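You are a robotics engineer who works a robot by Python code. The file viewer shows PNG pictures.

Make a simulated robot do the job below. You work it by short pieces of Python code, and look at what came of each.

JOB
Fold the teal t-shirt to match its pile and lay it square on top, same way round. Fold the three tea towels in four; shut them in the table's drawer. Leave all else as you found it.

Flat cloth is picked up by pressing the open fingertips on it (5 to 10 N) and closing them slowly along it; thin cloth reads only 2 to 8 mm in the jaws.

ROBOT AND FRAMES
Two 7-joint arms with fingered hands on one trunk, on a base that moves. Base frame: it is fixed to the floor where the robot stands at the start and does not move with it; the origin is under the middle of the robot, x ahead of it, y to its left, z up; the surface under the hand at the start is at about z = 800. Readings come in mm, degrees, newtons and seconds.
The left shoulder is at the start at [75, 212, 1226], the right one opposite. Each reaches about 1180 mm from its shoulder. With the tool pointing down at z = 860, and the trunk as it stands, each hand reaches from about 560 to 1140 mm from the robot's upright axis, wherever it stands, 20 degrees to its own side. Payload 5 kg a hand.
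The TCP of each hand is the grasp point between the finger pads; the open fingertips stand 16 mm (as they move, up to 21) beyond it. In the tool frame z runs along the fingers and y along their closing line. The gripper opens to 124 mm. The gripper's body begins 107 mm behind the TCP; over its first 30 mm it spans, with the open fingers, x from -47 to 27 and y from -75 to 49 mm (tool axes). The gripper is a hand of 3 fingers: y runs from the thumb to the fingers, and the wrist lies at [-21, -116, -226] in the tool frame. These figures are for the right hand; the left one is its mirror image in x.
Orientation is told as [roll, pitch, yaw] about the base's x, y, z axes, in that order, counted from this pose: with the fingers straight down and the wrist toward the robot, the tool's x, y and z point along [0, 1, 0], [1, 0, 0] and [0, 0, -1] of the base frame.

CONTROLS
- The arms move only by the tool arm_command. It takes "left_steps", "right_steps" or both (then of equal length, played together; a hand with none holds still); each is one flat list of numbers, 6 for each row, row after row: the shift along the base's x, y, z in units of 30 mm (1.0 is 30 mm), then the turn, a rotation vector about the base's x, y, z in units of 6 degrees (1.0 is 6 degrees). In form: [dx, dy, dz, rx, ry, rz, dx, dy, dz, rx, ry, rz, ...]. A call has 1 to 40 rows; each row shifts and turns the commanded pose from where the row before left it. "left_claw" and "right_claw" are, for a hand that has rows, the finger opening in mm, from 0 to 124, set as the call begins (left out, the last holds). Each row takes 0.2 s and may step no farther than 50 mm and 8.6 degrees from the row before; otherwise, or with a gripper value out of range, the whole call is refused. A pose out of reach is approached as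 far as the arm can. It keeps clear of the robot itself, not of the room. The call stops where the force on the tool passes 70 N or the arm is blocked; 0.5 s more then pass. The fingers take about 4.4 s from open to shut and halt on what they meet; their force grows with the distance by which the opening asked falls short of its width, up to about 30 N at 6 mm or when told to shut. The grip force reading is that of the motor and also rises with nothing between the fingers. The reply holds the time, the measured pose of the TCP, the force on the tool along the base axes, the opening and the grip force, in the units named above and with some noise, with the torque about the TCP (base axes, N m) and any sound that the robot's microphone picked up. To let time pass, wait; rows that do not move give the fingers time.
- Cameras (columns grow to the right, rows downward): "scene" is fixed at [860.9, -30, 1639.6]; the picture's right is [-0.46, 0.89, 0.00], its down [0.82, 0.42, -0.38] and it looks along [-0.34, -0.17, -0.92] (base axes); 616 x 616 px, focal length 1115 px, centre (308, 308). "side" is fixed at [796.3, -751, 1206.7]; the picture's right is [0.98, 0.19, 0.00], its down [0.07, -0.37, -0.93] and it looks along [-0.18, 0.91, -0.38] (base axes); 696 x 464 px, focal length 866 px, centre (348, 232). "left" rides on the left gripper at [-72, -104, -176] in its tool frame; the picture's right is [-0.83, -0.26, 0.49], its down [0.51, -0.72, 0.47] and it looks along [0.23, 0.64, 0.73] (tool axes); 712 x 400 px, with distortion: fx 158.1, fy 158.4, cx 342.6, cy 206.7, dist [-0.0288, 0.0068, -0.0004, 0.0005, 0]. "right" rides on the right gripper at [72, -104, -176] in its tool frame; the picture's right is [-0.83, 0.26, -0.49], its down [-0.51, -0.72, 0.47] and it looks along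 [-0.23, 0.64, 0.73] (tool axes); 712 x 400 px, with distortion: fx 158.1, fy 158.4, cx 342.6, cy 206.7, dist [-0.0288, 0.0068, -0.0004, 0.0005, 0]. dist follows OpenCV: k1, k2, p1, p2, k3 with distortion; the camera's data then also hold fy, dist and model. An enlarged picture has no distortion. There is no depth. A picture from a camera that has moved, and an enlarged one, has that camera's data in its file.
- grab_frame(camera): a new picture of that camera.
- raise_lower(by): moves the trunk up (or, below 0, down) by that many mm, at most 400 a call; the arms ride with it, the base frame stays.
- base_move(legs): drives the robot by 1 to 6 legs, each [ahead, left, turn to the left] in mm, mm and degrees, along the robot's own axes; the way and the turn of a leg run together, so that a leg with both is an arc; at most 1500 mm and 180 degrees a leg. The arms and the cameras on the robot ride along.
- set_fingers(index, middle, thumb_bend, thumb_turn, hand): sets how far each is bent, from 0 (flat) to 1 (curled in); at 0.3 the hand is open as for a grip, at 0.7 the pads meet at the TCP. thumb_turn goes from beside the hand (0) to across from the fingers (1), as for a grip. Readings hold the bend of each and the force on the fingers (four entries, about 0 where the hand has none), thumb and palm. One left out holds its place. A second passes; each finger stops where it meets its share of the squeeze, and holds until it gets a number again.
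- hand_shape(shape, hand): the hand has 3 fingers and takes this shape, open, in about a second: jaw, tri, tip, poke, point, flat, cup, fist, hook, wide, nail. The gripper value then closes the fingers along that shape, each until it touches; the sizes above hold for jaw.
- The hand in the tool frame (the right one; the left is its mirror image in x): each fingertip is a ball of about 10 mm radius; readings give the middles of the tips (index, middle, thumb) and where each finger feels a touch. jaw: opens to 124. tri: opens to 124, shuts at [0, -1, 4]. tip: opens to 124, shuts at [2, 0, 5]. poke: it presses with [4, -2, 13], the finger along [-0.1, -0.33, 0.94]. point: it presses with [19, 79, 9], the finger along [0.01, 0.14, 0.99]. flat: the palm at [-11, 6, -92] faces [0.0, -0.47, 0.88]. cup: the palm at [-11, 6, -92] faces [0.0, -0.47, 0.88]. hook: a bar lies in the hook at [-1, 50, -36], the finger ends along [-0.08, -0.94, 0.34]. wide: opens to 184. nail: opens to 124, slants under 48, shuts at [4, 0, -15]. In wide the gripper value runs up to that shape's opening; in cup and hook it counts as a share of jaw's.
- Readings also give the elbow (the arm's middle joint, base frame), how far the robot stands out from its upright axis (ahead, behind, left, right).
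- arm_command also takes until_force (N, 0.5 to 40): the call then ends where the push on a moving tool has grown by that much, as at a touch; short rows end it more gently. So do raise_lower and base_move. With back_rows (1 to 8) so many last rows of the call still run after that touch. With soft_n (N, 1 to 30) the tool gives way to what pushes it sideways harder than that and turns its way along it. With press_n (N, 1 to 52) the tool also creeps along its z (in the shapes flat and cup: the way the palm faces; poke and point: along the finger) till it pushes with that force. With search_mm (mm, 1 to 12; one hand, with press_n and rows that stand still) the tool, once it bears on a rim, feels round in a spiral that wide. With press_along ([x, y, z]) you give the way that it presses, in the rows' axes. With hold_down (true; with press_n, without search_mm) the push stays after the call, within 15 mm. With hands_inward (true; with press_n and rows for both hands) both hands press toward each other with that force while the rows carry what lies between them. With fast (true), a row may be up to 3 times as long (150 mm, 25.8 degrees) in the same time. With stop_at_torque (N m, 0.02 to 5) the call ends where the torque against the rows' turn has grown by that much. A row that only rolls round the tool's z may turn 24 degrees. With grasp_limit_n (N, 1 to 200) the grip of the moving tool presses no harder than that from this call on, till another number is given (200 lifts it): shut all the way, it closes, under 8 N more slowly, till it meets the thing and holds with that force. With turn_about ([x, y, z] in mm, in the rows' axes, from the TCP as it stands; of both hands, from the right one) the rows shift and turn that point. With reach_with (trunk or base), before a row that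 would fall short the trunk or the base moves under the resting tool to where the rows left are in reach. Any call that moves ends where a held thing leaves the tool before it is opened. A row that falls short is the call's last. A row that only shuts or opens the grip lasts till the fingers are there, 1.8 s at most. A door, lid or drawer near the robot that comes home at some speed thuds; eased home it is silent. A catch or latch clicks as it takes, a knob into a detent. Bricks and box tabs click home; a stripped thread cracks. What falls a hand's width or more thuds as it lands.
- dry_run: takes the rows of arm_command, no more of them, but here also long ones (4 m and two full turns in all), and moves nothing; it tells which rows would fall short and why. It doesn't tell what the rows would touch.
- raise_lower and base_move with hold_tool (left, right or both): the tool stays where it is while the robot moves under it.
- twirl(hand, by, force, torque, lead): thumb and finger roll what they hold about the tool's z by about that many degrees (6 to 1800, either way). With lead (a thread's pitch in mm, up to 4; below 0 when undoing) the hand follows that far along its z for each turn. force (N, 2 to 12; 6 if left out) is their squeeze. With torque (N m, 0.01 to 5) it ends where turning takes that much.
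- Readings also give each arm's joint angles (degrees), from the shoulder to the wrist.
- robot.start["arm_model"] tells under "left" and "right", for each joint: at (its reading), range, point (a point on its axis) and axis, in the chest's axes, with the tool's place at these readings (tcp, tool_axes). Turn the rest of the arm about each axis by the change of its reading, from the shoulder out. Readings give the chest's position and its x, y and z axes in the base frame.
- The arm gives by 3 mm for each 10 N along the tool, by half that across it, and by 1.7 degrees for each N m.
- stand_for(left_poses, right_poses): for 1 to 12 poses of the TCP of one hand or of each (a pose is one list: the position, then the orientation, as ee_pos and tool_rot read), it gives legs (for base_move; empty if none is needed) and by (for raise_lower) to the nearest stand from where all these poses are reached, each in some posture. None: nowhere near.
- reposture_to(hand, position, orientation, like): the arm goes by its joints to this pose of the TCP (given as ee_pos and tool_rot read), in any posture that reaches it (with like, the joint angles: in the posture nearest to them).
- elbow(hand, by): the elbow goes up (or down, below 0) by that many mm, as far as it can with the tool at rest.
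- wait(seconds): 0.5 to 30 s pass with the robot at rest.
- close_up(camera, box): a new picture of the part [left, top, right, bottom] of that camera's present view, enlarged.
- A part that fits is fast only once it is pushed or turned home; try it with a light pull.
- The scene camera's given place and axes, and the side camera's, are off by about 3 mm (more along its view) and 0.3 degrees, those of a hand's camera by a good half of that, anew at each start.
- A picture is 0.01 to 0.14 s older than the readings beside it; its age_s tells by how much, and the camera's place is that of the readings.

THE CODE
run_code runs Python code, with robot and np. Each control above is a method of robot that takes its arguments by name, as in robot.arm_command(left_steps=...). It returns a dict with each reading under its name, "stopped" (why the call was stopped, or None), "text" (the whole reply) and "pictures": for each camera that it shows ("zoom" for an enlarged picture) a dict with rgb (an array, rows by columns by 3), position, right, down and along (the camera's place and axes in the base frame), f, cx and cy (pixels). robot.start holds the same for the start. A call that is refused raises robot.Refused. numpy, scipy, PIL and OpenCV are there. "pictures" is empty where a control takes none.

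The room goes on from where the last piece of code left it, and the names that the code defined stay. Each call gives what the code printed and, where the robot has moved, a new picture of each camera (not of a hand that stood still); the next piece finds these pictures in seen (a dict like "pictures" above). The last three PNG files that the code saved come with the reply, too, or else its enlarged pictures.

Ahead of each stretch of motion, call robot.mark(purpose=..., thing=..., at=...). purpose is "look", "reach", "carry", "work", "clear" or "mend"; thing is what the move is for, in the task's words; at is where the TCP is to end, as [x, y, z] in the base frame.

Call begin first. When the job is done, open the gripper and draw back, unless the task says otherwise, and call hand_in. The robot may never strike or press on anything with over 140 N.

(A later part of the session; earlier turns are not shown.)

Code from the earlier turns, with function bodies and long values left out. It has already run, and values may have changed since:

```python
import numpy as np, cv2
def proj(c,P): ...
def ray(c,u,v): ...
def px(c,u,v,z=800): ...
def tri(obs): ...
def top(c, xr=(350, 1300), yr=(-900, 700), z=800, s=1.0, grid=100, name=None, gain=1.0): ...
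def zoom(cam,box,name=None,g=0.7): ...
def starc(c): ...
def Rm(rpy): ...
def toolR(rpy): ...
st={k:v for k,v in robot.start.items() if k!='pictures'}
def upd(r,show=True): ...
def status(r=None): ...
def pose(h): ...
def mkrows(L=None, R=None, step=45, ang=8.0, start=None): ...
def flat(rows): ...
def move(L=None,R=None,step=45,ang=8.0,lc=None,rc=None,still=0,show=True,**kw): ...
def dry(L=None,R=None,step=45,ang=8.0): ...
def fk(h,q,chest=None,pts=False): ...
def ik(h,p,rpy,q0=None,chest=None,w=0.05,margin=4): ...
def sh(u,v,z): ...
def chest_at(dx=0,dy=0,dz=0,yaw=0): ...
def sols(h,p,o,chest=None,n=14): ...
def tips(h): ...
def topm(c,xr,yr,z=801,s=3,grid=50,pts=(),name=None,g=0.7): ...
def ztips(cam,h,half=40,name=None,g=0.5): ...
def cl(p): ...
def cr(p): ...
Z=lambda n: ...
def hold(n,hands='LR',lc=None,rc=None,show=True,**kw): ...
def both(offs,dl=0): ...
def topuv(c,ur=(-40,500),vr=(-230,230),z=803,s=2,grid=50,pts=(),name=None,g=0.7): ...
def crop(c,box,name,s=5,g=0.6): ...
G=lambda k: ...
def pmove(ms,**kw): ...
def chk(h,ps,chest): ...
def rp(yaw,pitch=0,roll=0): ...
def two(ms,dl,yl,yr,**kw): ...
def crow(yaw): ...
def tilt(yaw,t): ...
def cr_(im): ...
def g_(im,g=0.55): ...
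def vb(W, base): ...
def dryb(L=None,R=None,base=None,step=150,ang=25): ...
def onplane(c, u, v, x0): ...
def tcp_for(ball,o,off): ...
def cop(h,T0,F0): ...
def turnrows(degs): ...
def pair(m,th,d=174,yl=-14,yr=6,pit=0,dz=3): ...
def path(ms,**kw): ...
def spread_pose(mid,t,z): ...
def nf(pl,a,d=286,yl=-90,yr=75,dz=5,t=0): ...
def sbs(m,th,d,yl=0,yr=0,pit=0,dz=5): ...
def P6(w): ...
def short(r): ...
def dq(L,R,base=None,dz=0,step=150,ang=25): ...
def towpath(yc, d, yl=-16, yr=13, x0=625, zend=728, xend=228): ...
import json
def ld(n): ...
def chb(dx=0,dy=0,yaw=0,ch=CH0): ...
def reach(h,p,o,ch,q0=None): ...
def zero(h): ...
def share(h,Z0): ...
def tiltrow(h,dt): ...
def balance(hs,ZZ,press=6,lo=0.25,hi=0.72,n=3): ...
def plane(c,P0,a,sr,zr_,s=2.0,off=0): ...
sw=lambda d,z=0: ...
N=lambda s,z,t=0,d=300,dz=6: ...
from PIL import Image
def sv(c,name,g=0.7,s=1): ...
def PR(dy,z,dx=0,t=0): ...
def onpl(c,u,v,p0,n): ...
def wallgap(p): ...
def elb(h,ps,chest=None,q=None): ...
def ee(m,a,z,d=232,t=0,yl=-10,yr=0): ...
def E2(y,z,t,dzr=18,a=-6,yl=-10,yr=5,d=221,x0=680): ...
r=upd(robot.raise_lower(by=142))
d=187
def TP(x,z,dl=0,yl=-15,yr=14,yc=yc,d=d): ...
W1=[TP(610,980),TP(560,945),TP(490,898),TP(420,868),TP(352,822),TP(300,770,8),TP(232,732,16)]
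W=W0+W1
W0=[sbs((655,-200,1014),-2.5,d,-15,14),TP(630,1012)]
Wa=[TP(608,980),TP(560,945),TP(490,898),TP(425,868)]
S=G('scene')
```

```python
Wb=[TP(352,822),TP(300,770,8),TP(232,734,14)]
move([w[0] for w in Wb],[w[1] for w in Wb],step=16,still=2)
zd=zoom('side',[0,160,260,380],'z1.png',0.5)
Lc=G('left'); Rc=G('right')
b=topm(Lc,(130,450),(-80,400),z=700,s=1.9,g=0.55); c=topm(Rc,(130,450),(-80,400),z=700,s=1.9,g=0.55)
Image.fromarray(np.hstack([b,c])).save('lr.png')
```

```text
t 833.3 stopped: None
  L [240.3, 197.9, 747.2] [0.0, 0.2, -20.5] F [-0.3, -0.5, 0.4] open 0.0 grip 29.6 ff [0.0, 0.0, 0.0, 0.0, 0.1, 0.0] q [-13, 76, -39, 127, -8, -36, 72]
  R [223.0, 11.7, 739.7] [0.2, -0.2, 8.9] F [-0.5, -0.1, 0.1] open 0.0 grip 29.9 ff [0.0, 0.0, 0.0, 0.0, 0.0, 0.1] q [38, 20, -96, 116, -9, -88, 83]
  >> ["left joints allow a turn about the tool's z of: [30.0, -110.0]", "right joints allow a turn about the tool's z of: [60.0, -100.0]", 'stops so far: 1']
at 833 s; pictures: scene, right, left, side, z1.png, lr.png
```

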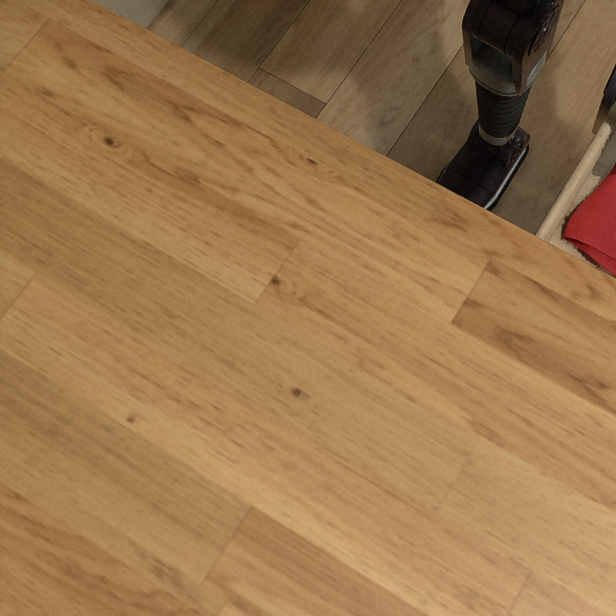

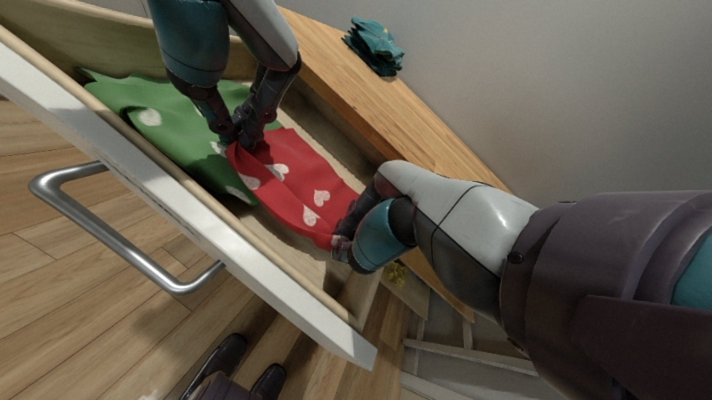

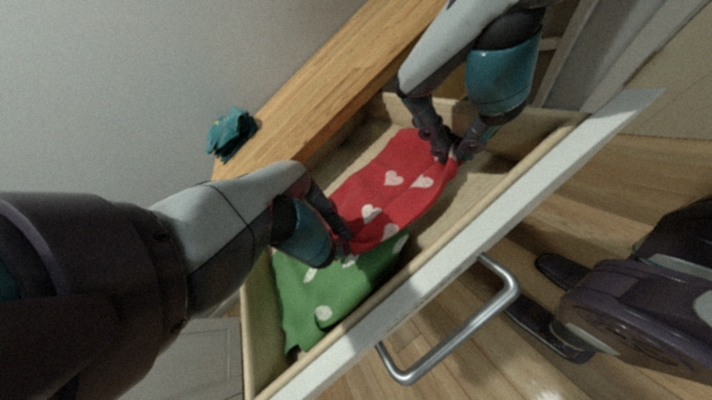

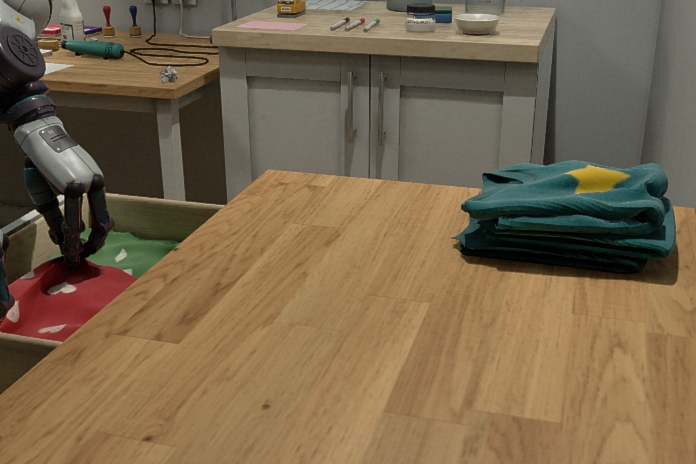

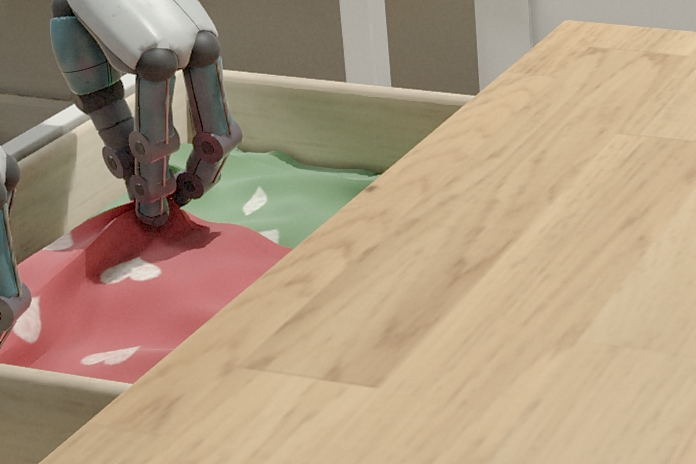

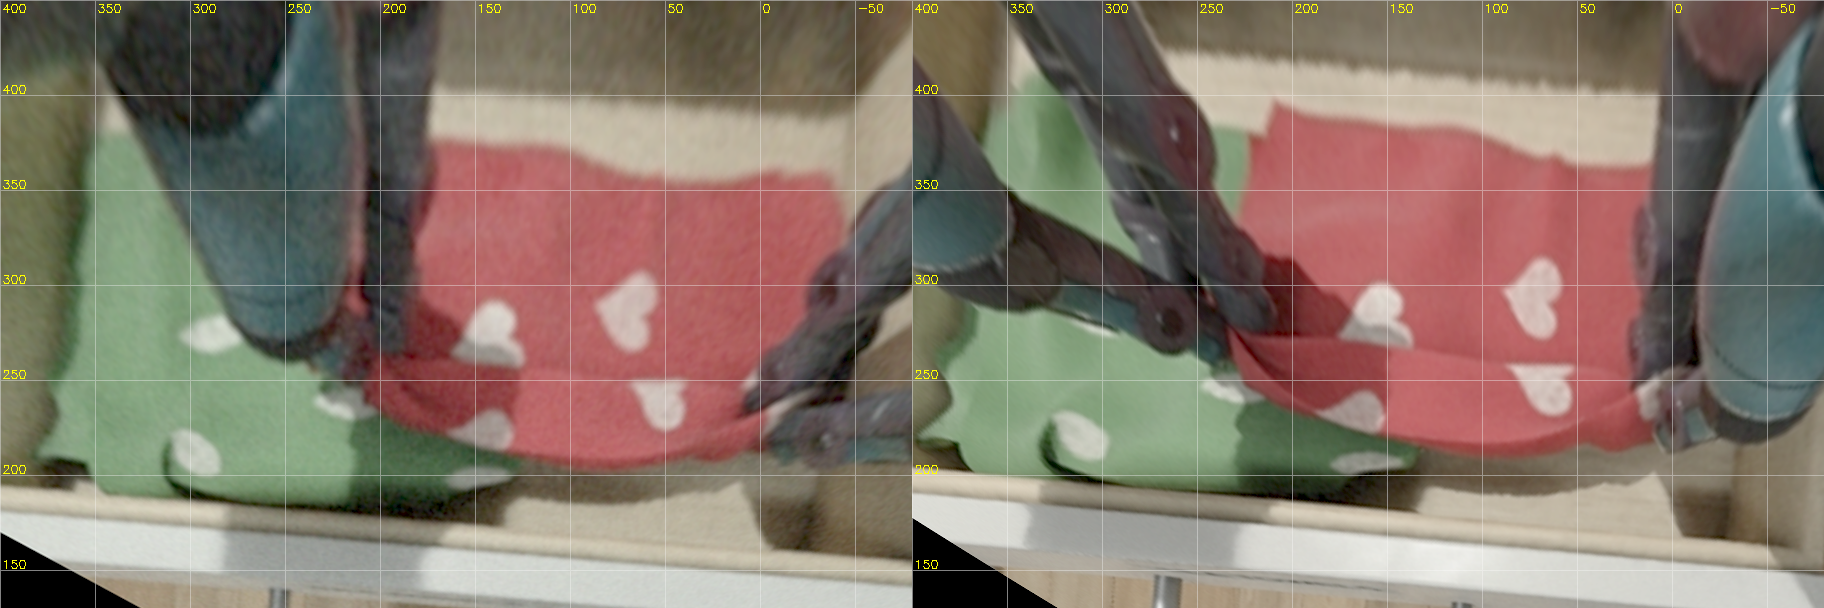

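```python
pl,ol=pose('left'); pr,orr=pose('right')
robot.mark(purpose='clear',thing='red tea towel',at=[330,170,900])
move([(pl+[-4,0,4],ol)],[(pr+[-4,0,2],orr)],step=1.2,lc=36,rc=36,show=False)
L=[(pl+[0,0,70],ol),((330,170,905),tilt(-25,-5))]; R=[(pr+[0,0,70],orr),((325,-30,905),tilt(10,-5))]
print(dq(L,R,step=40))
move(L,R,step=28,still=1)
zd=zoom('side',[0,160,260,380],'z1.png',0.5)
Lc=G('left'); Rc=G('right')
b=topm(Lc,(130,450),(-80,400),z=708,s=1.9,g=0.55); c=topm(Rc,(130,450),(-80,400),z=708,s=1.9,g=0.55)
Image.fromarray(np.hstack([b,c])).save('lr.png')
```

```text
>> ["left joints allow a turn about the tool's z of: [30.0, -110.0]", "right joints allow a turn about the tool's z of: [60.0, -100.0]", 'stops so far: 1']
['every row is in reach']
t 837.3 stopped: None
  L [329.7, 169.9, 904.6] [0.3, -4.8, -25.0] F [-0.5, 0.2, 0.2] open 37.0 grip 0.1 ff [0.1, 0.0, 0.0, 0.1, 0.0, 0.0] q [-4, 86, -31, 137, 13, -38, 62]
  R [324.6, -30.6, 906.0] [0.0, -4.8, 10.1] F [-0.8, -0.5, 0.1] open 35.6 grip 0.2 ff [0.0, 0.0, 0.0, 0.0, 0.1, 0.0] q [49, 24, -84, 129, 4, -94, 74]
  >> ["left joints allow a turn about the tool's z of: [20.0, -80.0]", "right joints allow a turn about the tool's z of: [30.0, -280.0]", 'stops so far: 1']
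at 837 s; pictures: scene, right, left, side, z1.png, lr.png
```

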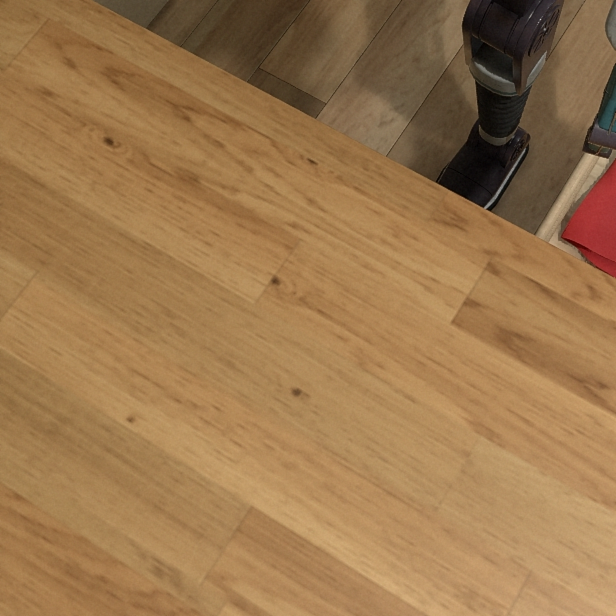

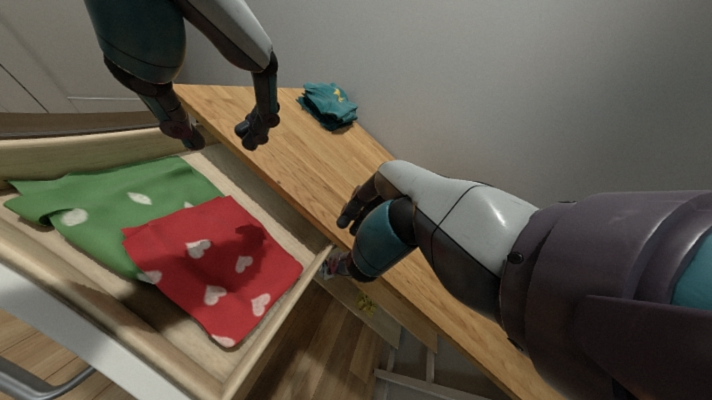

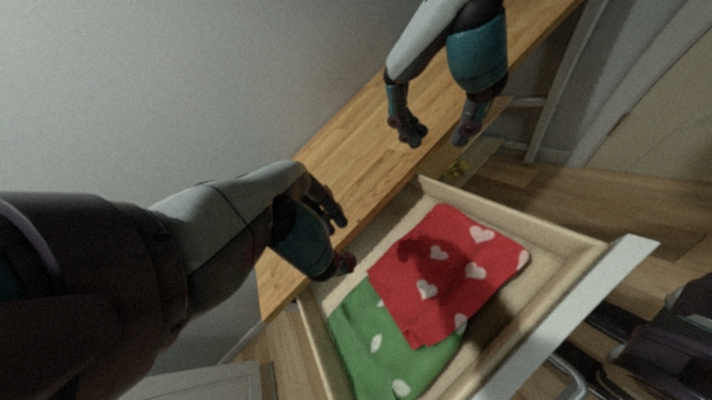

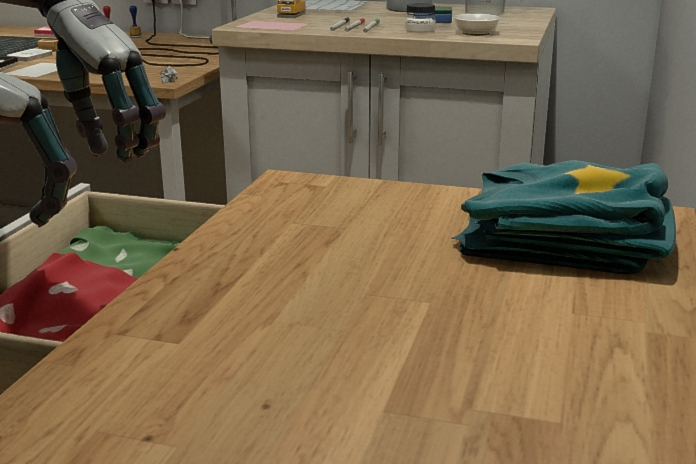

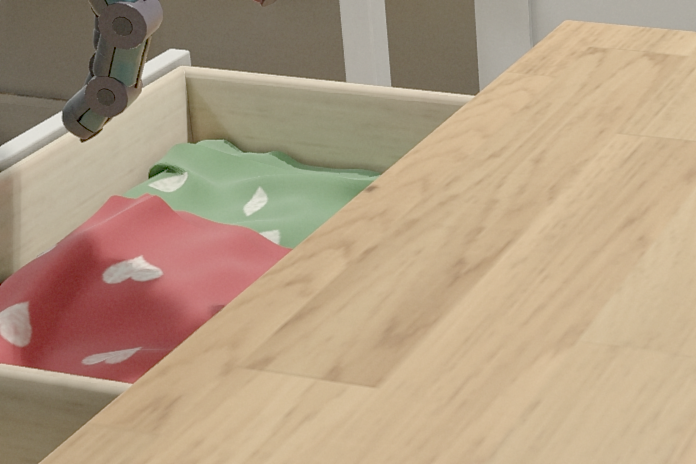

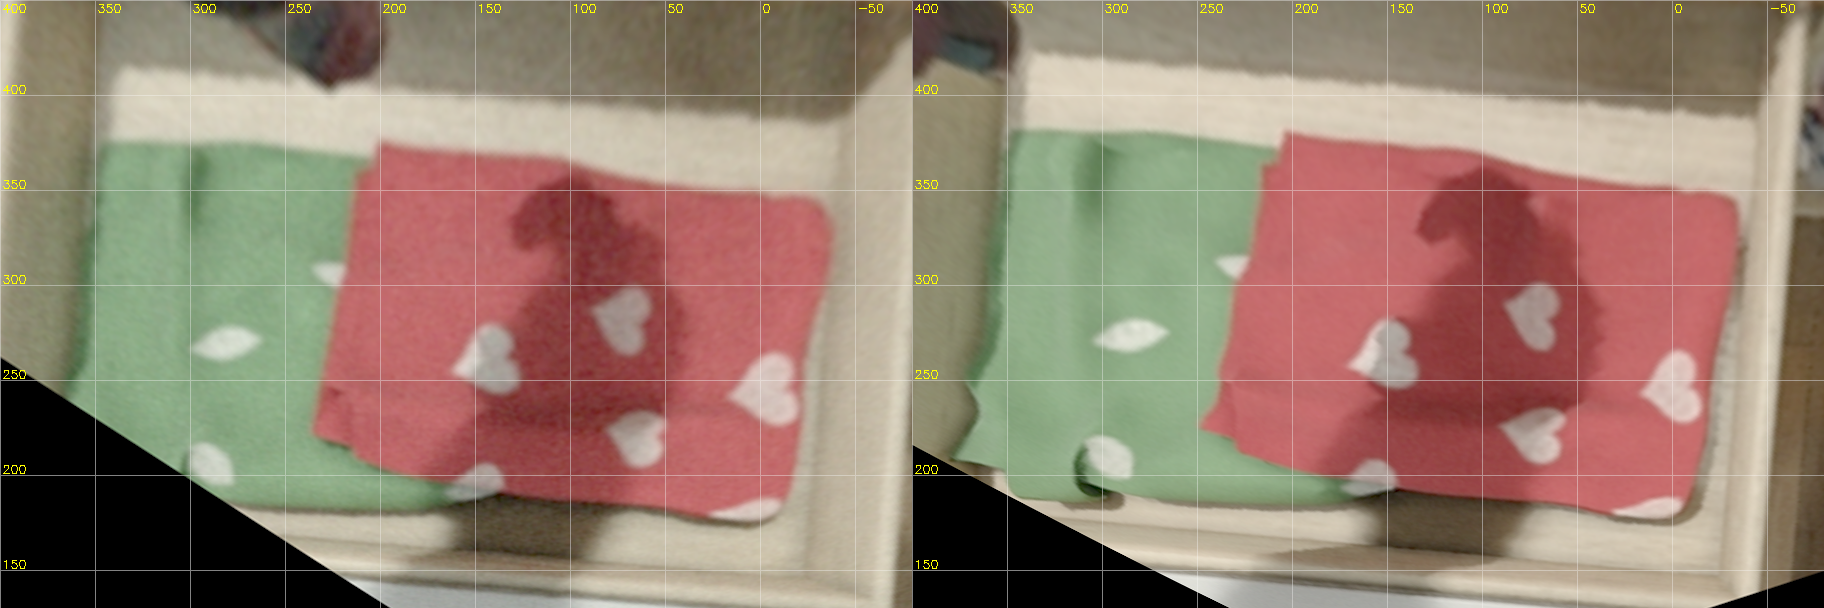

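```python
def inv(c,x,y,z=708): return proj(c,np.array([x,y,z]))
def t3(pl_,pr_,extra=None):
    a=np.ravel(inv(Lc,*pl_))[:2]; b=np.ravel(inv(Rc,*pr_))[:2]
    o=[(Lc,*a),(Rc,*b)]+([(zd,*extra)] if extra else [])
    return tri(o)
print('heart A',t3((262,143),(262,149),(132,270)))
print('heart front',t3((196,150),(197,158)))
print('heart B',t3((281,71),(283,72),(110,357)))
print('heart C',t3((219,65),(221,73)))
print('corner',t3((221,234),(225,248),(108,196)))
print('far corner',t3((375,200),(380,204)))
print('leaf',t3((270,282),(274,286),(256,201)))
print('leaf2',t3((205,290),(208,296),(168,182)))
```

```text
heart A (array([257.3, 142.1, 728.9]), [1.7, 1.1, 1.9])
heart front (array([196.3, 150.3, 728.4]), [0.6, 0.6])
heart B (array([280.1,  70.9, 711.4]), [0.9, 2.1, 2.5])
heart C (array([218.5,  70. , 728.4]), [1.1, 1.1])
corner (array([214.4, 219.7, 746.3]), [6.7, 8.2, 14.2])
far corner (array([373. , 199. , 716.9]), [2.2, 2.2])
leaf (array([270.1, 279.5, 715.5]), [1.7, 2.3, 0.7])
leaf2 (array([205.6, 284.6, 721.9]), [1.1, 2.1, 1.2])
at 837 s; pictures: none, as the robot has not moved
```

```python
import glob,os
C=[]
for f in glob.glob('pics/*.json'):
    n=os.path.basename(f)[:-5]
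    if not n.endswith(('right','left','zoom')): continue
    try: j=json.load(open(f))
    except: continue
    if 'position' not in j: continue
    P=np.array([[660,-650,800],[890,-680,800],[660,-880,800],[890,-890,800]],float)
    uv=proj(j,P); 
    if np.all(np.isfinite(uv)) and (uv[:,0]>0).all() and (uv[:,0]<712).all() and (uv[:,1]>0).all() and (uv[:,1]<400).all():
        ar=cv2.contourArea(uv[[0,1,3,2]].astype(np.float32)); C.append((ar,n,np.round(j['position']).tolist()))
C.sort(reverse=True)
for c in C[:25]: print(c)
```

```text
(15737.79689070792, '432_zoom', [645.0, 322.0, 1173.0])
(14948.3572935689, '540_zoom', [576.0, -274.0, 1071.0])
(12979.527443435509, '1068_zoom', [540.0, -420.0, 1066.0])
(12586.149250881514, '426_zoom', [645.0, 322.0, 1173.0])
(11503.764851022279, '1152_zoom', [726.0, -150.0, 1050.0])
(8145.589161666343, '425_zoom', [454.0, -427.0, 1160.0])
(8107.702542122919, '005_zoom', [503.0, -248.0, 1189.0])
(7644.284397711046, '783_zoom', [531.0, -194.0, 1037.0])
(6987.26283024787, '1230_left', [545.0, -304.0, 1188.0])
(6973.007883591694, '1232_left', [545.0, -304.0, 1189.0])
(6745.54425150482, '896_zoom', [414.0, -364.0, 1375.0])
(6023.473112122505, '237_left', [581.0, -149.0, 1135.0])
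(5877.876096899621, '1186_right', [644.0, -432.0, 1198.0])
(5877.876096899621, '1184_right', [644.0, -432.0, 1198.0])
(5439.1727182728355, '1093_left', [460.0, -296.0, 1079.0])
(5439.1727182728355, '1089_left', [460.0, -296.0, 1079.0])
(5439.1727182728355, '1086_left', [460.0, -296.0, 1079.0])
(5399.206796728948, '1096_left', [458.0, -296.0, 1079.0])
(5393.17785219755, '1179_right', [642.0, -395.0, 1200.0])
(5393.17785219755, '1178_right', [642.0, -395.0, 1200.0])
(5349.349460636731, '569_right', [565.0, -305.0, 999.0])
(5300.572128304309, '818_left', [536.0, -108.0, 1190.0])
(5286.41521935846, '820_left', [536.0, -108.0, 1191.0])
(5245.095311352983, '309_right', [363.0, -231.0, 1006.0])
(5211.724687675014, '314_right', [363.0, -230.0, 1006.0])
at 837 s; pictures: none, as the robot has not moved
```

```python
ims=[]
for n in ['1186_right','1230_left','1068_zoom','432_zoom']:
    c=ld(n); ims.append(topm(c,(600,960),(-960,-600),z=803,s=2.4,g=0.5))
Image.fromarray(np.vstack([np.hstack(ims[:2]),np.hstack(ims[2:])])).save('lr.png')
zs=sorted([f for f in glob.glob('pics/12[3-4]*_zoom.png')]); print(zs)
```

```text
['pics/1236_zoom.png', 'pics/1237_zoom.png', 'pics/1240_zoom.png', 'pics/1247_zoom.png']
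at 837 s; pictures: lr.png
```

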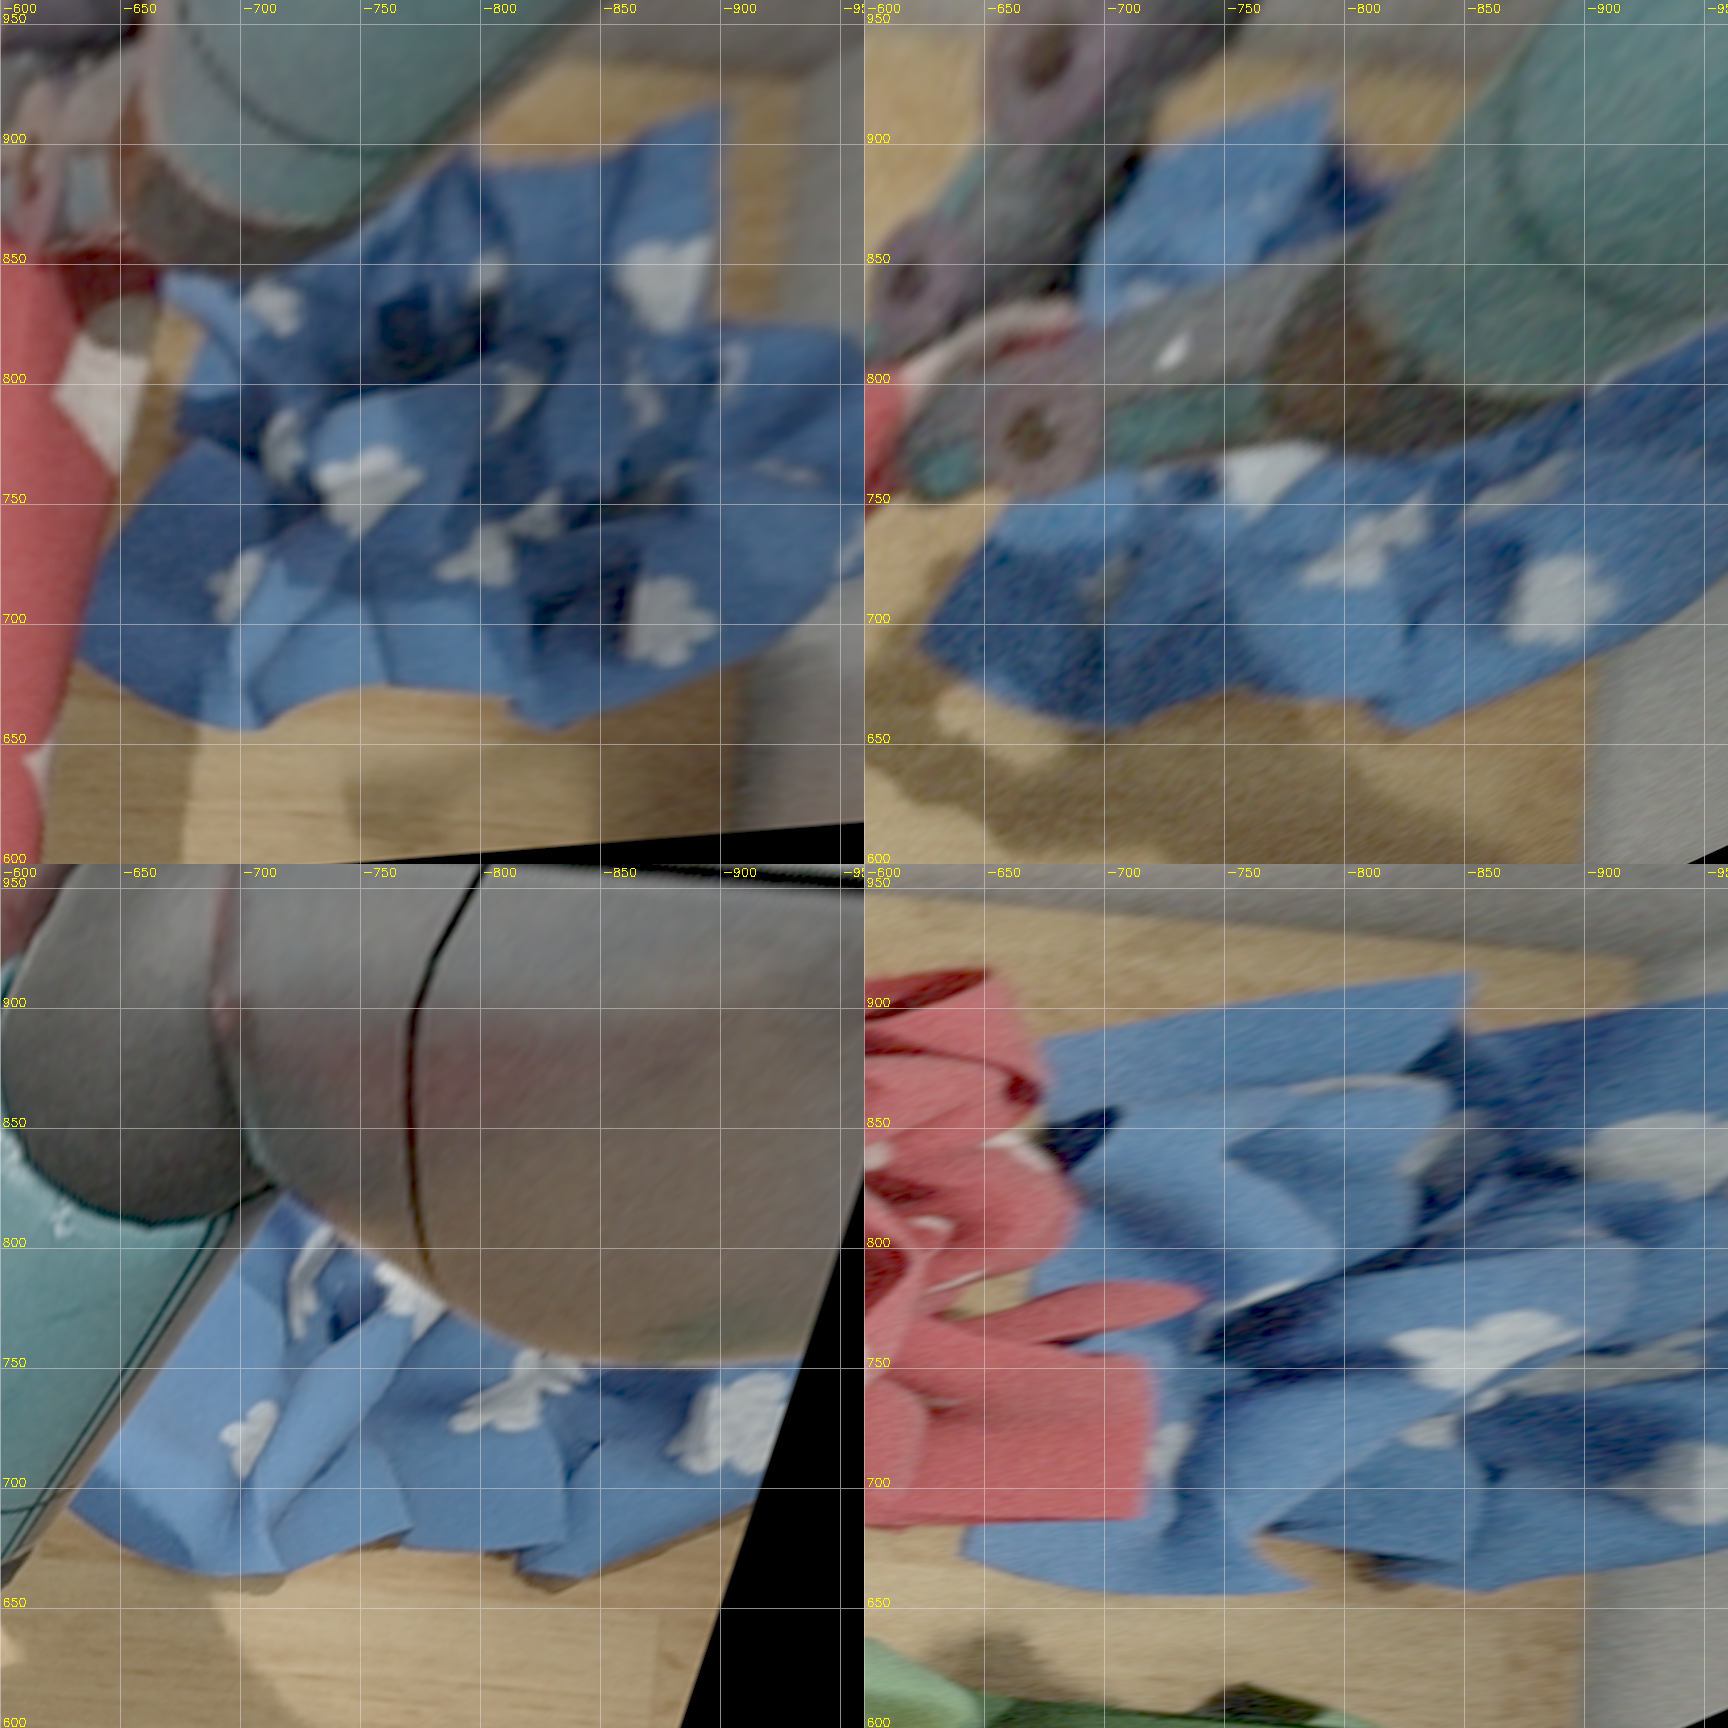

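```python
LOW=(np.array([-33.2,-111.1,1233.1]),np.array([[0.876,-0.0829,-0.4751],[0.094,0.9956,-0.0004],[0.4731,-0.0443,0.8799]]).T,(-92.8,-106.4,-5.3))
HIGH=(np.array(st['chest position']),np.array(st['chest axes']).T,tuple(st['robot x, y, heading']))
def chs(T,b):
    Rz=Rm([0,0,b[2]-T[2][2]]).as_matrix()
    return (np.array([b[0],b[1],0])+Rz@(T[0]-[T[2][0],T[2][1],0]),Rz@T[1])
qL0=[76,30,-60,112,30,-85,55]; qR0=[109,30,-92,82,50,-66,65]
for b in [(-60,-255,-27),(-50,-270,-22),(-40,-280,-30),(-80,-280,-25)]:
    ch=chs(LOW,b); print(b)
    elb('left',[((690,-600,905),tilt(-35,0)),((715,-655,815),tilt(-35,0)),((690,-600,1050),tilt(-35,-6)),((640,-480,1315),tilt(-32,-19))],ch,qL0)
    elb('right',[((810,-660,905),tilt(0,0)),((850,-705,820),tilt(-5,0)),((850,-690,1055),tilt(-5,-6)),((850,-550,1320),tilt(-10,-19))],ch,qR0)
```

```text
(-60, -255, -27)
  [690, -600, 905] [86, 28, -56, 98, 35, -83, 46] err 0.0 elbow [532.0, -98.0, 1004.0] gap 802 worst 294 wristgap 393
  [715, -655, 815] [84, 21, -60, 85, 30, -74, 45] err 0.0 elbow [515.0, -148.0, 979.0] gap 751 worst 306 wristgap 341
  [690, -600, 1050] [94, 28, -52, 103, 38, -90, 46] err 0.0 elbow [558.0, -109.0, 1062.0] gap 794 worst 289 wristgap 404
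  [640, -480, 1315] [109, 35, -40, 117, 48, -106, 49] err 0.0 elbow [582.0, -57.0, 1184.0] gap 848 worst 295 wristgap 533
  [810, -660, 905] [109, 19, -86, 66, 67, -53, 25] err 0.1 elbow [266.0, -794.0, 1153.0] gap 84 worst 83 wristgap 237
  [850, -705, 820] [105, 12, -86, 47, 68, -46, 19] err 0.0 elbow [296.0, -745.0, 1114.0] gap 136 worst 135 wristgap 205
  [850, -690, 1055] [117, 18, -82, 61, 68, -57, 26] err 0.0 elbow [278.0, -788.0, 1221.0] gap 91 worst 90 wristgap 220
  [850, -550, 1320] [133, 11, -78, 68, 60, -66, 45] err 0.0 elbow [296.0, -736.0, 1351.0] gap 145 worst 144 wristgap 375
(-50, -270, -22)
  [690, -600, 905] [86, 23, -58, 98, 35, -83, 45] err 0.0 elbow [527.0, -100.0, 1001.0] gap 800 worst 293 wristgap 393
  [715, -655, 815] [84, 17, -62, 84, 30, -74, 44] err 0.0 elbow [510.0, -150.0, 976.0] gap 748 worst 306 wristgap 341
  [690, -600, 1050] [95, 23, -54, 103, 38, -90, 46] err 0.0 elbow [553.0, -110.0, 1060.0] gap 792 worst 288 wristgap 404
  [640, -480, 1315] [109, 30, -41, 117, 48, -105, 48] err 0.0 elbow [578.0, -56.0, 1183.0] gap 848 worst 294 wristgap 533
  [810, -660, 905] [110, 27, -87, 74, 65, -54, 31] err 0.1 elbow [278.0, -831.0, 1160.0] gap 49 worst 48 wristgap 237
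  [850, -705, 820] [105, 21, -88, 58, 65, -47, 27] err 0.0 elbow [303.0, -793.0, 1120.0] gap 89 worst 88 wristgap 205
  [850, -690, 1055] [118, 26, -84, 70, 66, -58, 32] err 0.0 elbow [288.0, -827.0, 1225.0] gap 54 worst 53 wristgap 220
  [850, -550, 1320] [134, 18, -80, 75, 60, -69, 49] err 0.0 elbow [314.0, -768.0, 1353.0] gap 115 worst 114 wristgap 375
(-40, -280, -30)
  [690, -600, 905] [83, 34, -54, 105, 36, -85, 49] err 0.0 elbow [557.0, -95.0, 1001.0] gap 807 worst 258 wristgap 393
  [715, -655, 815] [81, 28, -58, 93, 30, -76, 48] err 0.0 elbow [542.0, -143.0, 972.0] gap 759 worst 267 wristgap 341
  [690, -600, 1050] [91, 34, -50, 110, 39, -93, 49] err 0.0 elbow [583.0, -110.0, 1058.0] gap 796 worst 254 wristgap 404
  [640, -480, 1315] [108, 41, -37, 123, 51, -108, 51] err 0.0 elbow [606.0, -65.0, 1184.0] gap 842 worst 263 wristgap 533
  [810, -660, 905] [110, 16, -87, 69, 65, -54, 29] err 0.1 elbow [274.0, -819.0, 1155.0] gap 60 worst 59 wristgap 237
  [850, -705, 820] [105, 10, -88, 52, 65, -47, 24] err 0.0 elbow [299.0, -776.0, 1114.0] gap 106 worst 105 wristgap 205
  [850, -690, 1055] [118, 15, -83, 65, 67, -57, 30] err 0.0 elbow [284.0, -815.0, 1224.0] gap 66 worst 65 wristgap 220
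  [850, -550, 1320] [134, 8, -79, 70, 60, -67, 48] err 0.0 elbow [305.0, -756.0, 1357.0] gap 126 worst 126 wristgap 375
(-80, -280, -25)
  [690, -600, 905] [86, 28, -56, 97, 37, -82, 43] err 0.0 elbow [508.0, -102.0, 1007.0] gap 796 worst 280 wristgap 393
  [715, -655, 815] [84, 21, -60, 83, 32, -72, 42] err 0.0 elbow [493.0, -155.0, 981.0] gap 742 worst 293 wristgap 341
  [690, -600, 1050] [94, 28, -52, 102, 39, -88, 44] err 0.0 elbow [533.0, -110.0, 1064.0] gap 790 worst 274 wristgap 404
  [640, -480, 1315] [109, 36, -40, 116, 49, -103, 46] err 0.0 elbow [553.0, -52.0, 1182.0] gap 850 worst 282 wristgap 533
  [810, -660, 905] [109, 18, -86, 64, 66, -53, 26] err 0.1 elbow [269.0, -803.0, 1154.0] gap 76 worst 74 wristgap 237
  [850, -705, 820] [105, 11, -86, 45, 67, -46, 20] err 0.0 elbow [297.0, -752.0, 1115.0] gap 130 worst 128 wristgap 205
  [850, -690, 1055] [118, 17, -82, 60, 67, -57, 27] err 0.0 elbow [280.0, -797.0, 1223.0] gap 83 worst 82 wristgap 220
  [850, -550, 1320] [133, 10, -79, 65, 60, -67, 45] err 0.0 elbow [298.0, -740.0, 1353.0] gap 142 worst 141 wristgap 375
at 837 s; pictures: none, as the robot has not moved
```

```python
def elq(h,ps,chest,q):
    out=[]
    for p,o in ps:
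        q,e=ik(h,np.array(p,float),o,q,chest,w=0.05,margin=2); P=fk(h,q,chest,True)[2]
        s,el,w=P[1],P[3],P[5]; u=(w-s)/np.linalg.norm(w-s); c=s+u*np.dot(el-s,u); rad=np.linalg.norm(el-c)
        nW=np.array([0.093,1,0])*0.9957; worst=wallgap(c)-rad*np.linalg.norm(nW-u*np.dot(nW,u))
        out.append((e,q[3],worst,el[2]))
    return np.array(out)
PL=[((690,-600,905),tilt(-35,0)),((715,-655,815),tilt(-35,0)),((690,-600,1050),tilt(-35,-6))]
PRr=[((815,-650,905),tilt(0,0)),((850,-705,820),tilt(-5,0)),((850,-670,1055),tilt(-5,-6))]
for bx in (-140,-100,-60):
  for by in (-130,-170,-210):
    for th in (-20,-28,-36):
        ch=chs(LOW,(bx,by,th)); a=elq('left',PL,ch,qL0); b=elq('right',PRr,ch,qR0)
        print((bx,by,th),'L err %.1f q4 %d | R err %.1f q4 %d gap %d | drawer %d'%(a[:,0].max(),a[:,1].min(),b[:,0].max(),b[:,1].min(),b[:,2].min(),np.hypot(120-bx,min(0,by+60))))
```

```text
(-140, -130, -20) L err 0.1 q4 36 | R err 25.0 q4 9 gap 265 | drawer 269
(-140, -130, -28) L err 0.1 q4 49 | R err 45.1 q4 8 gap 353 | drawer 269
(-140, -130, -36) L err 0.0 q4 59 | R err 66.8 q4 8 gap 361 | drawer 269
(-140, -170, -20) L err 0.1 q4 48 | R err 15.6 q4 9 gap 219 | drawer 282
(-140, -170, -28) L err 0.1 q4 58 | R err 35.6 q4 8 gap 293 | drawer 282
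(-140, -170, -36) L err 0.0 q4 66 | R err 57.1 q4 8 gap 337 | drawer 282
(-140, -210, -20) L err 0.1 q4 56 | R err 7.3 q4 9 gap 180 | drawer 300
(-140, -210, -28) L err 0.0 q4 65 | R err 27.2 q4 9 gap 238 | drawer 300
(-140, -210, -36) L err 0.0 q4 72 | R err 48.4 q4 8 gap 314 | drawer 300
(-100, -130, -20) L err 0.1 q4 48 | R err 1.6 q4 11 gap 207 | drawer 230
(-100, -130, -28) L err 0.0 q4 58 | R err 20.3 q4 9 gap 252 | drawer 230
(-100, -130, -36) L err 0.0 q4 66 | R err 40.8 q4 8 gap 346 | drawer 230
(-100, -170, -20) L err 0.1 q4 57 | R err 0.1 q4 28 gap 169 | drawer 245
(-100, -170, -28) L err 0.0 q4 66 | R err 10.8 q4 9 gap 208 | drawer 245
(-100, -170, -36) L err 0.0 q4 73 | R err 31.1 q4 9 gap 273 | drawer 245
(-100, -210, -20) L err 0.0 q4 65 | R err 0.1 q4 36 gap 135 | drawer 266
(-100, -210, -28) L err 0.0 q4 72 | R err 2.5 q4 10 gap 171 | drawer 266
(-100, -210, -36) L err 0.0 q4 79 | R err 22.5 q4 9 gap 224 | drawer 266
(-60, -130, -20) L err 0.1 q4 57 | R err 0.1 q4 40 gap 168 | drawer 193
(-60, -130, -28) L err 0.0 q4 65 | R err 0.2 q4 21 gap 199 | drawer 193
(-60, -130, -36) L err 0.0 q4 73 | R err 16.4 q4 9 gap 244 | drawer 193
(-60, -170, -20) L err 0.0 q4 65 | R err 0.1 q4 46 gap 133 | drawer 210
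(-60, -170, -28) L err 0.0 q4 72 | R err 0.1 q4 32 gap 162 | drawer 210
(-60, -170, -36) L err 0.0 q4 79 | R err 6.7 q4 9 gap 202 | drawer 210
(-60, -210, -20) L err 0.0 q4 72 | R err 0.1 q4 51 gap 100 | drawer 234
(-60, -210, -28) L err 0.0 q4 79 | R err 0.1 q4 39 gap 128 | drawer 234
(-60, -210, -36) L err 0.0 q4 85 | R err 0.3 q4 18 gap 165 | drawer 234
at 837 s; pictures: none, as the robot has not moved
```

```python
B=(-88,-168,-17)
HL=((665,-555,1040),tilt(-35,0)); HR=((795,-615,1046),tilt(2,0))
pl_=vb([HL],B)[0]; pr_=vb([HR],B)[0]; print(pl_[0].round(),pr_[0].round())
L=[((450,20,985),tilt(-25,-3)),pl_]; R=[((520,-190,990),tilt(12,-3)),pr_]
print(dq(L,R,step=60,ang=10))
qr=elb('right',R); ql=elb('left',L)
print('after base'); qr2=elb('right',[HR],chs(HIGH,B),qr); ql2=elb('left',[HL],chs(HIGH,B),ql)
print('low'); elb('right',[((795,-615,910),HR[1]),((850,-705,820),tilt(-5,0)),((850,-670,1055),tilt(-5,-6)),((830,-560,1200),tilt(-8,-14))],chs(LOW,B),qr2); elb('left',[((665,-555,905),HL[1]),((715,-655,815),tilt(-35,0))],chs(LOW,B),ql2)
```

```text
[ 723. -333. 1040.] [ 862. -365. 1046.]
['every row is in reach']
  [520, -190, 990] [61, 39, -69, 118, 31, -75, 56] err 0.1 elbow [191.0, -624.0, 1156.0] gap 247 worst 232 wristgap 651
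  [862.0, -365.0, 1046.0] [78, 20, -56, 48, 58, -59, 1] err 0.2 elbow [320.0, -496.0, 1243.0] gap 386 worst 364 wristgap 509
  [450, 20, 985] [34, 56, -42, 132, 35, -71, 40] err 0.1 elbow [122.0, 470.0, 1129.0] gap 1330 worst 562 wristgap 975
  [723.0, -333.0, 1040.0] [68, 5, -54, 71, 30, -75, 32] err 0.1 elbow [362.0, 73.0, 1158.0] gap 957 worst 568 wristgap 643
after base
  [795, -615, 1046] [78, 20, -56, 48, 58, -59, 1] err 0.0 elbow [238.0, -633.0, 1243.0] gap 242 worst 218 wristgap 276
  [665, -555, 1040] [68, 5, -54, 71, 30, -75, 32] err 0.0 elbow [393.0, -85.0, 1158.0] gap 802 worst 450 wristgap 435
low
  [795, -615, 910] [92, 28, -51, 69, 52, -67, 10] err 0.0 elbow [249.0, -700.0, 1051.0] gap 177 worst 136 wristgap 276
  [850, -705, 820] [95, 20, -51, 40, 53, -54, 0] err 0.1 elbow [295.0, -649.0, 1060.0] gap 232 worst 206 wristgap 205
  [850, -670, 1055] [103, 25, -49, 59, 51, -68, 11] err 0.0 elbow [288.0, -690.0, 1131.0] gap 190 worst 155 wristgap 240
  [830, -560, 1200] [108, 24, -49, 75, 43, -77, 27] err 0.0 elbow [301.0, -683.0, 1166.0] gap 198 worst 153 wristgap 356
  [665, -555, 905] [83, 6, -50, 85, 25, -85, 34] err 0.0 elbow [440.0, -86.0, 964.0] gap 805 worst 409 wristgap 436
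  [715, -655, 815] [86, -6, -53, 56, 22, -68, 31] err 0.0 elbow [418.0, -186.0, 992.0] gap 704 worst 447 wristgap 341
at 837 s; pictures: scene, side
```

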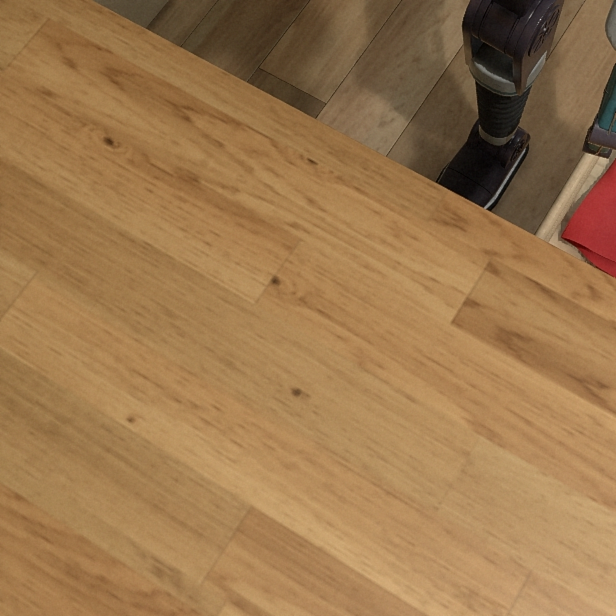

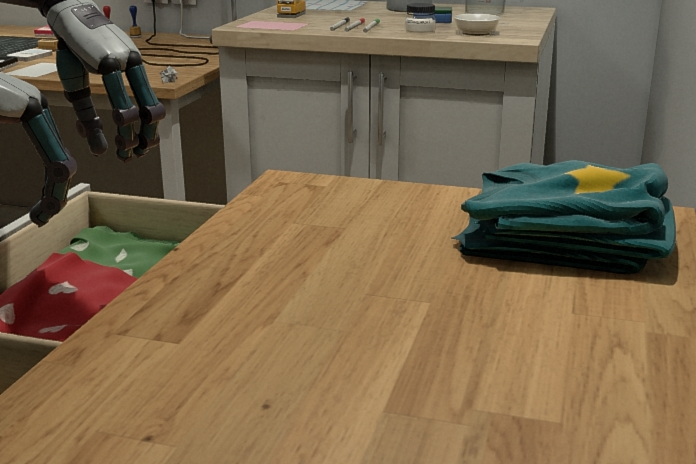

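```python
robot.mark(purpose='reach',thing='blue tea towel',at=[715,-655,815])
move(L,R,step=42,lc=52,rc=52,show=False)
def brief(r): print([l for l in r['text'].split('\n') if l.startswith(('robot x','stops','stopped','the ','right_elbow','left_elbow','trunk'))], 'gap',round(wallgap(st['right_elbow'])))
r=upd(robot.base_move(legs=[[16,-60,-11.7]]),False); brief(r)
Lh=G('left'); Rh=G('right')
zLh=robot.close_up(camera='left',box=[300,60,620,300])['pictures']['zoom']
r=upd(robot.raise_lower(by=-142)); brief(r)
Lc=G('left'); Rc=G('right')
ims=[topm(c,(600,960),(-940,-580),z=803,s=2.4,g=0.5) for c in (Lh,Rh,Lc,Rc)]
Image.fromarray(np.vstack([np.hstack(ims[:2]),np.hstack(ims[2:])])).save('lr.png')
```

```text
>> ["left joints allow a turn about the tool's z of: [80.0, 0.0]", "right joints allow a turn about the tool's z of: [10.0, -30.0]", 'stops so far: 1']
['left_elbow: [385.9, -91.1, 1150.8]', 'right_elbow: [234.8, -642.1, 1260.0]', 'trunk travel left (down, up): [-561.0, 2.0]', 'robot x, y, heading: [-85.2, -166.6, -17.2]', 'stops so far: 1'] gap 233
t 846.2 stopped: None
  L [663.0, -557.4, 899.5] [0.0, -0.1, -35.2] F [-0.3, 0.2, 0.5] open 50.5 grip 0.1 ff [0.1, 0.0, 0.0, 0.0, 0.0, 0.0] q [74, -4, -35, 85, 12, -89, 21]
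  R [792.3, -617.2, 905.8] [0.0, 0.1, 1.5] F [-0.9, 0.0, 0.3] open 50.2 grip 0.0 ff [0.0, 0.1, 0.0, 0.0, 0.0, 0.0] q [85, 22, -35, 68, 41, -73, 4]
['left_elbow: [376.8, -142.0, 912.0]', 'right_elbow: [253.9, -658.9, 1003.0]', 'trunk travel left (down, up): [-419.0, 144.0]', 'robot x, y, heading: [-85.2, -166.5, -17.2]', 'stops so far: 1'] gap 218
at 846 s; pictures: scene, right, left, side, lr.png
```

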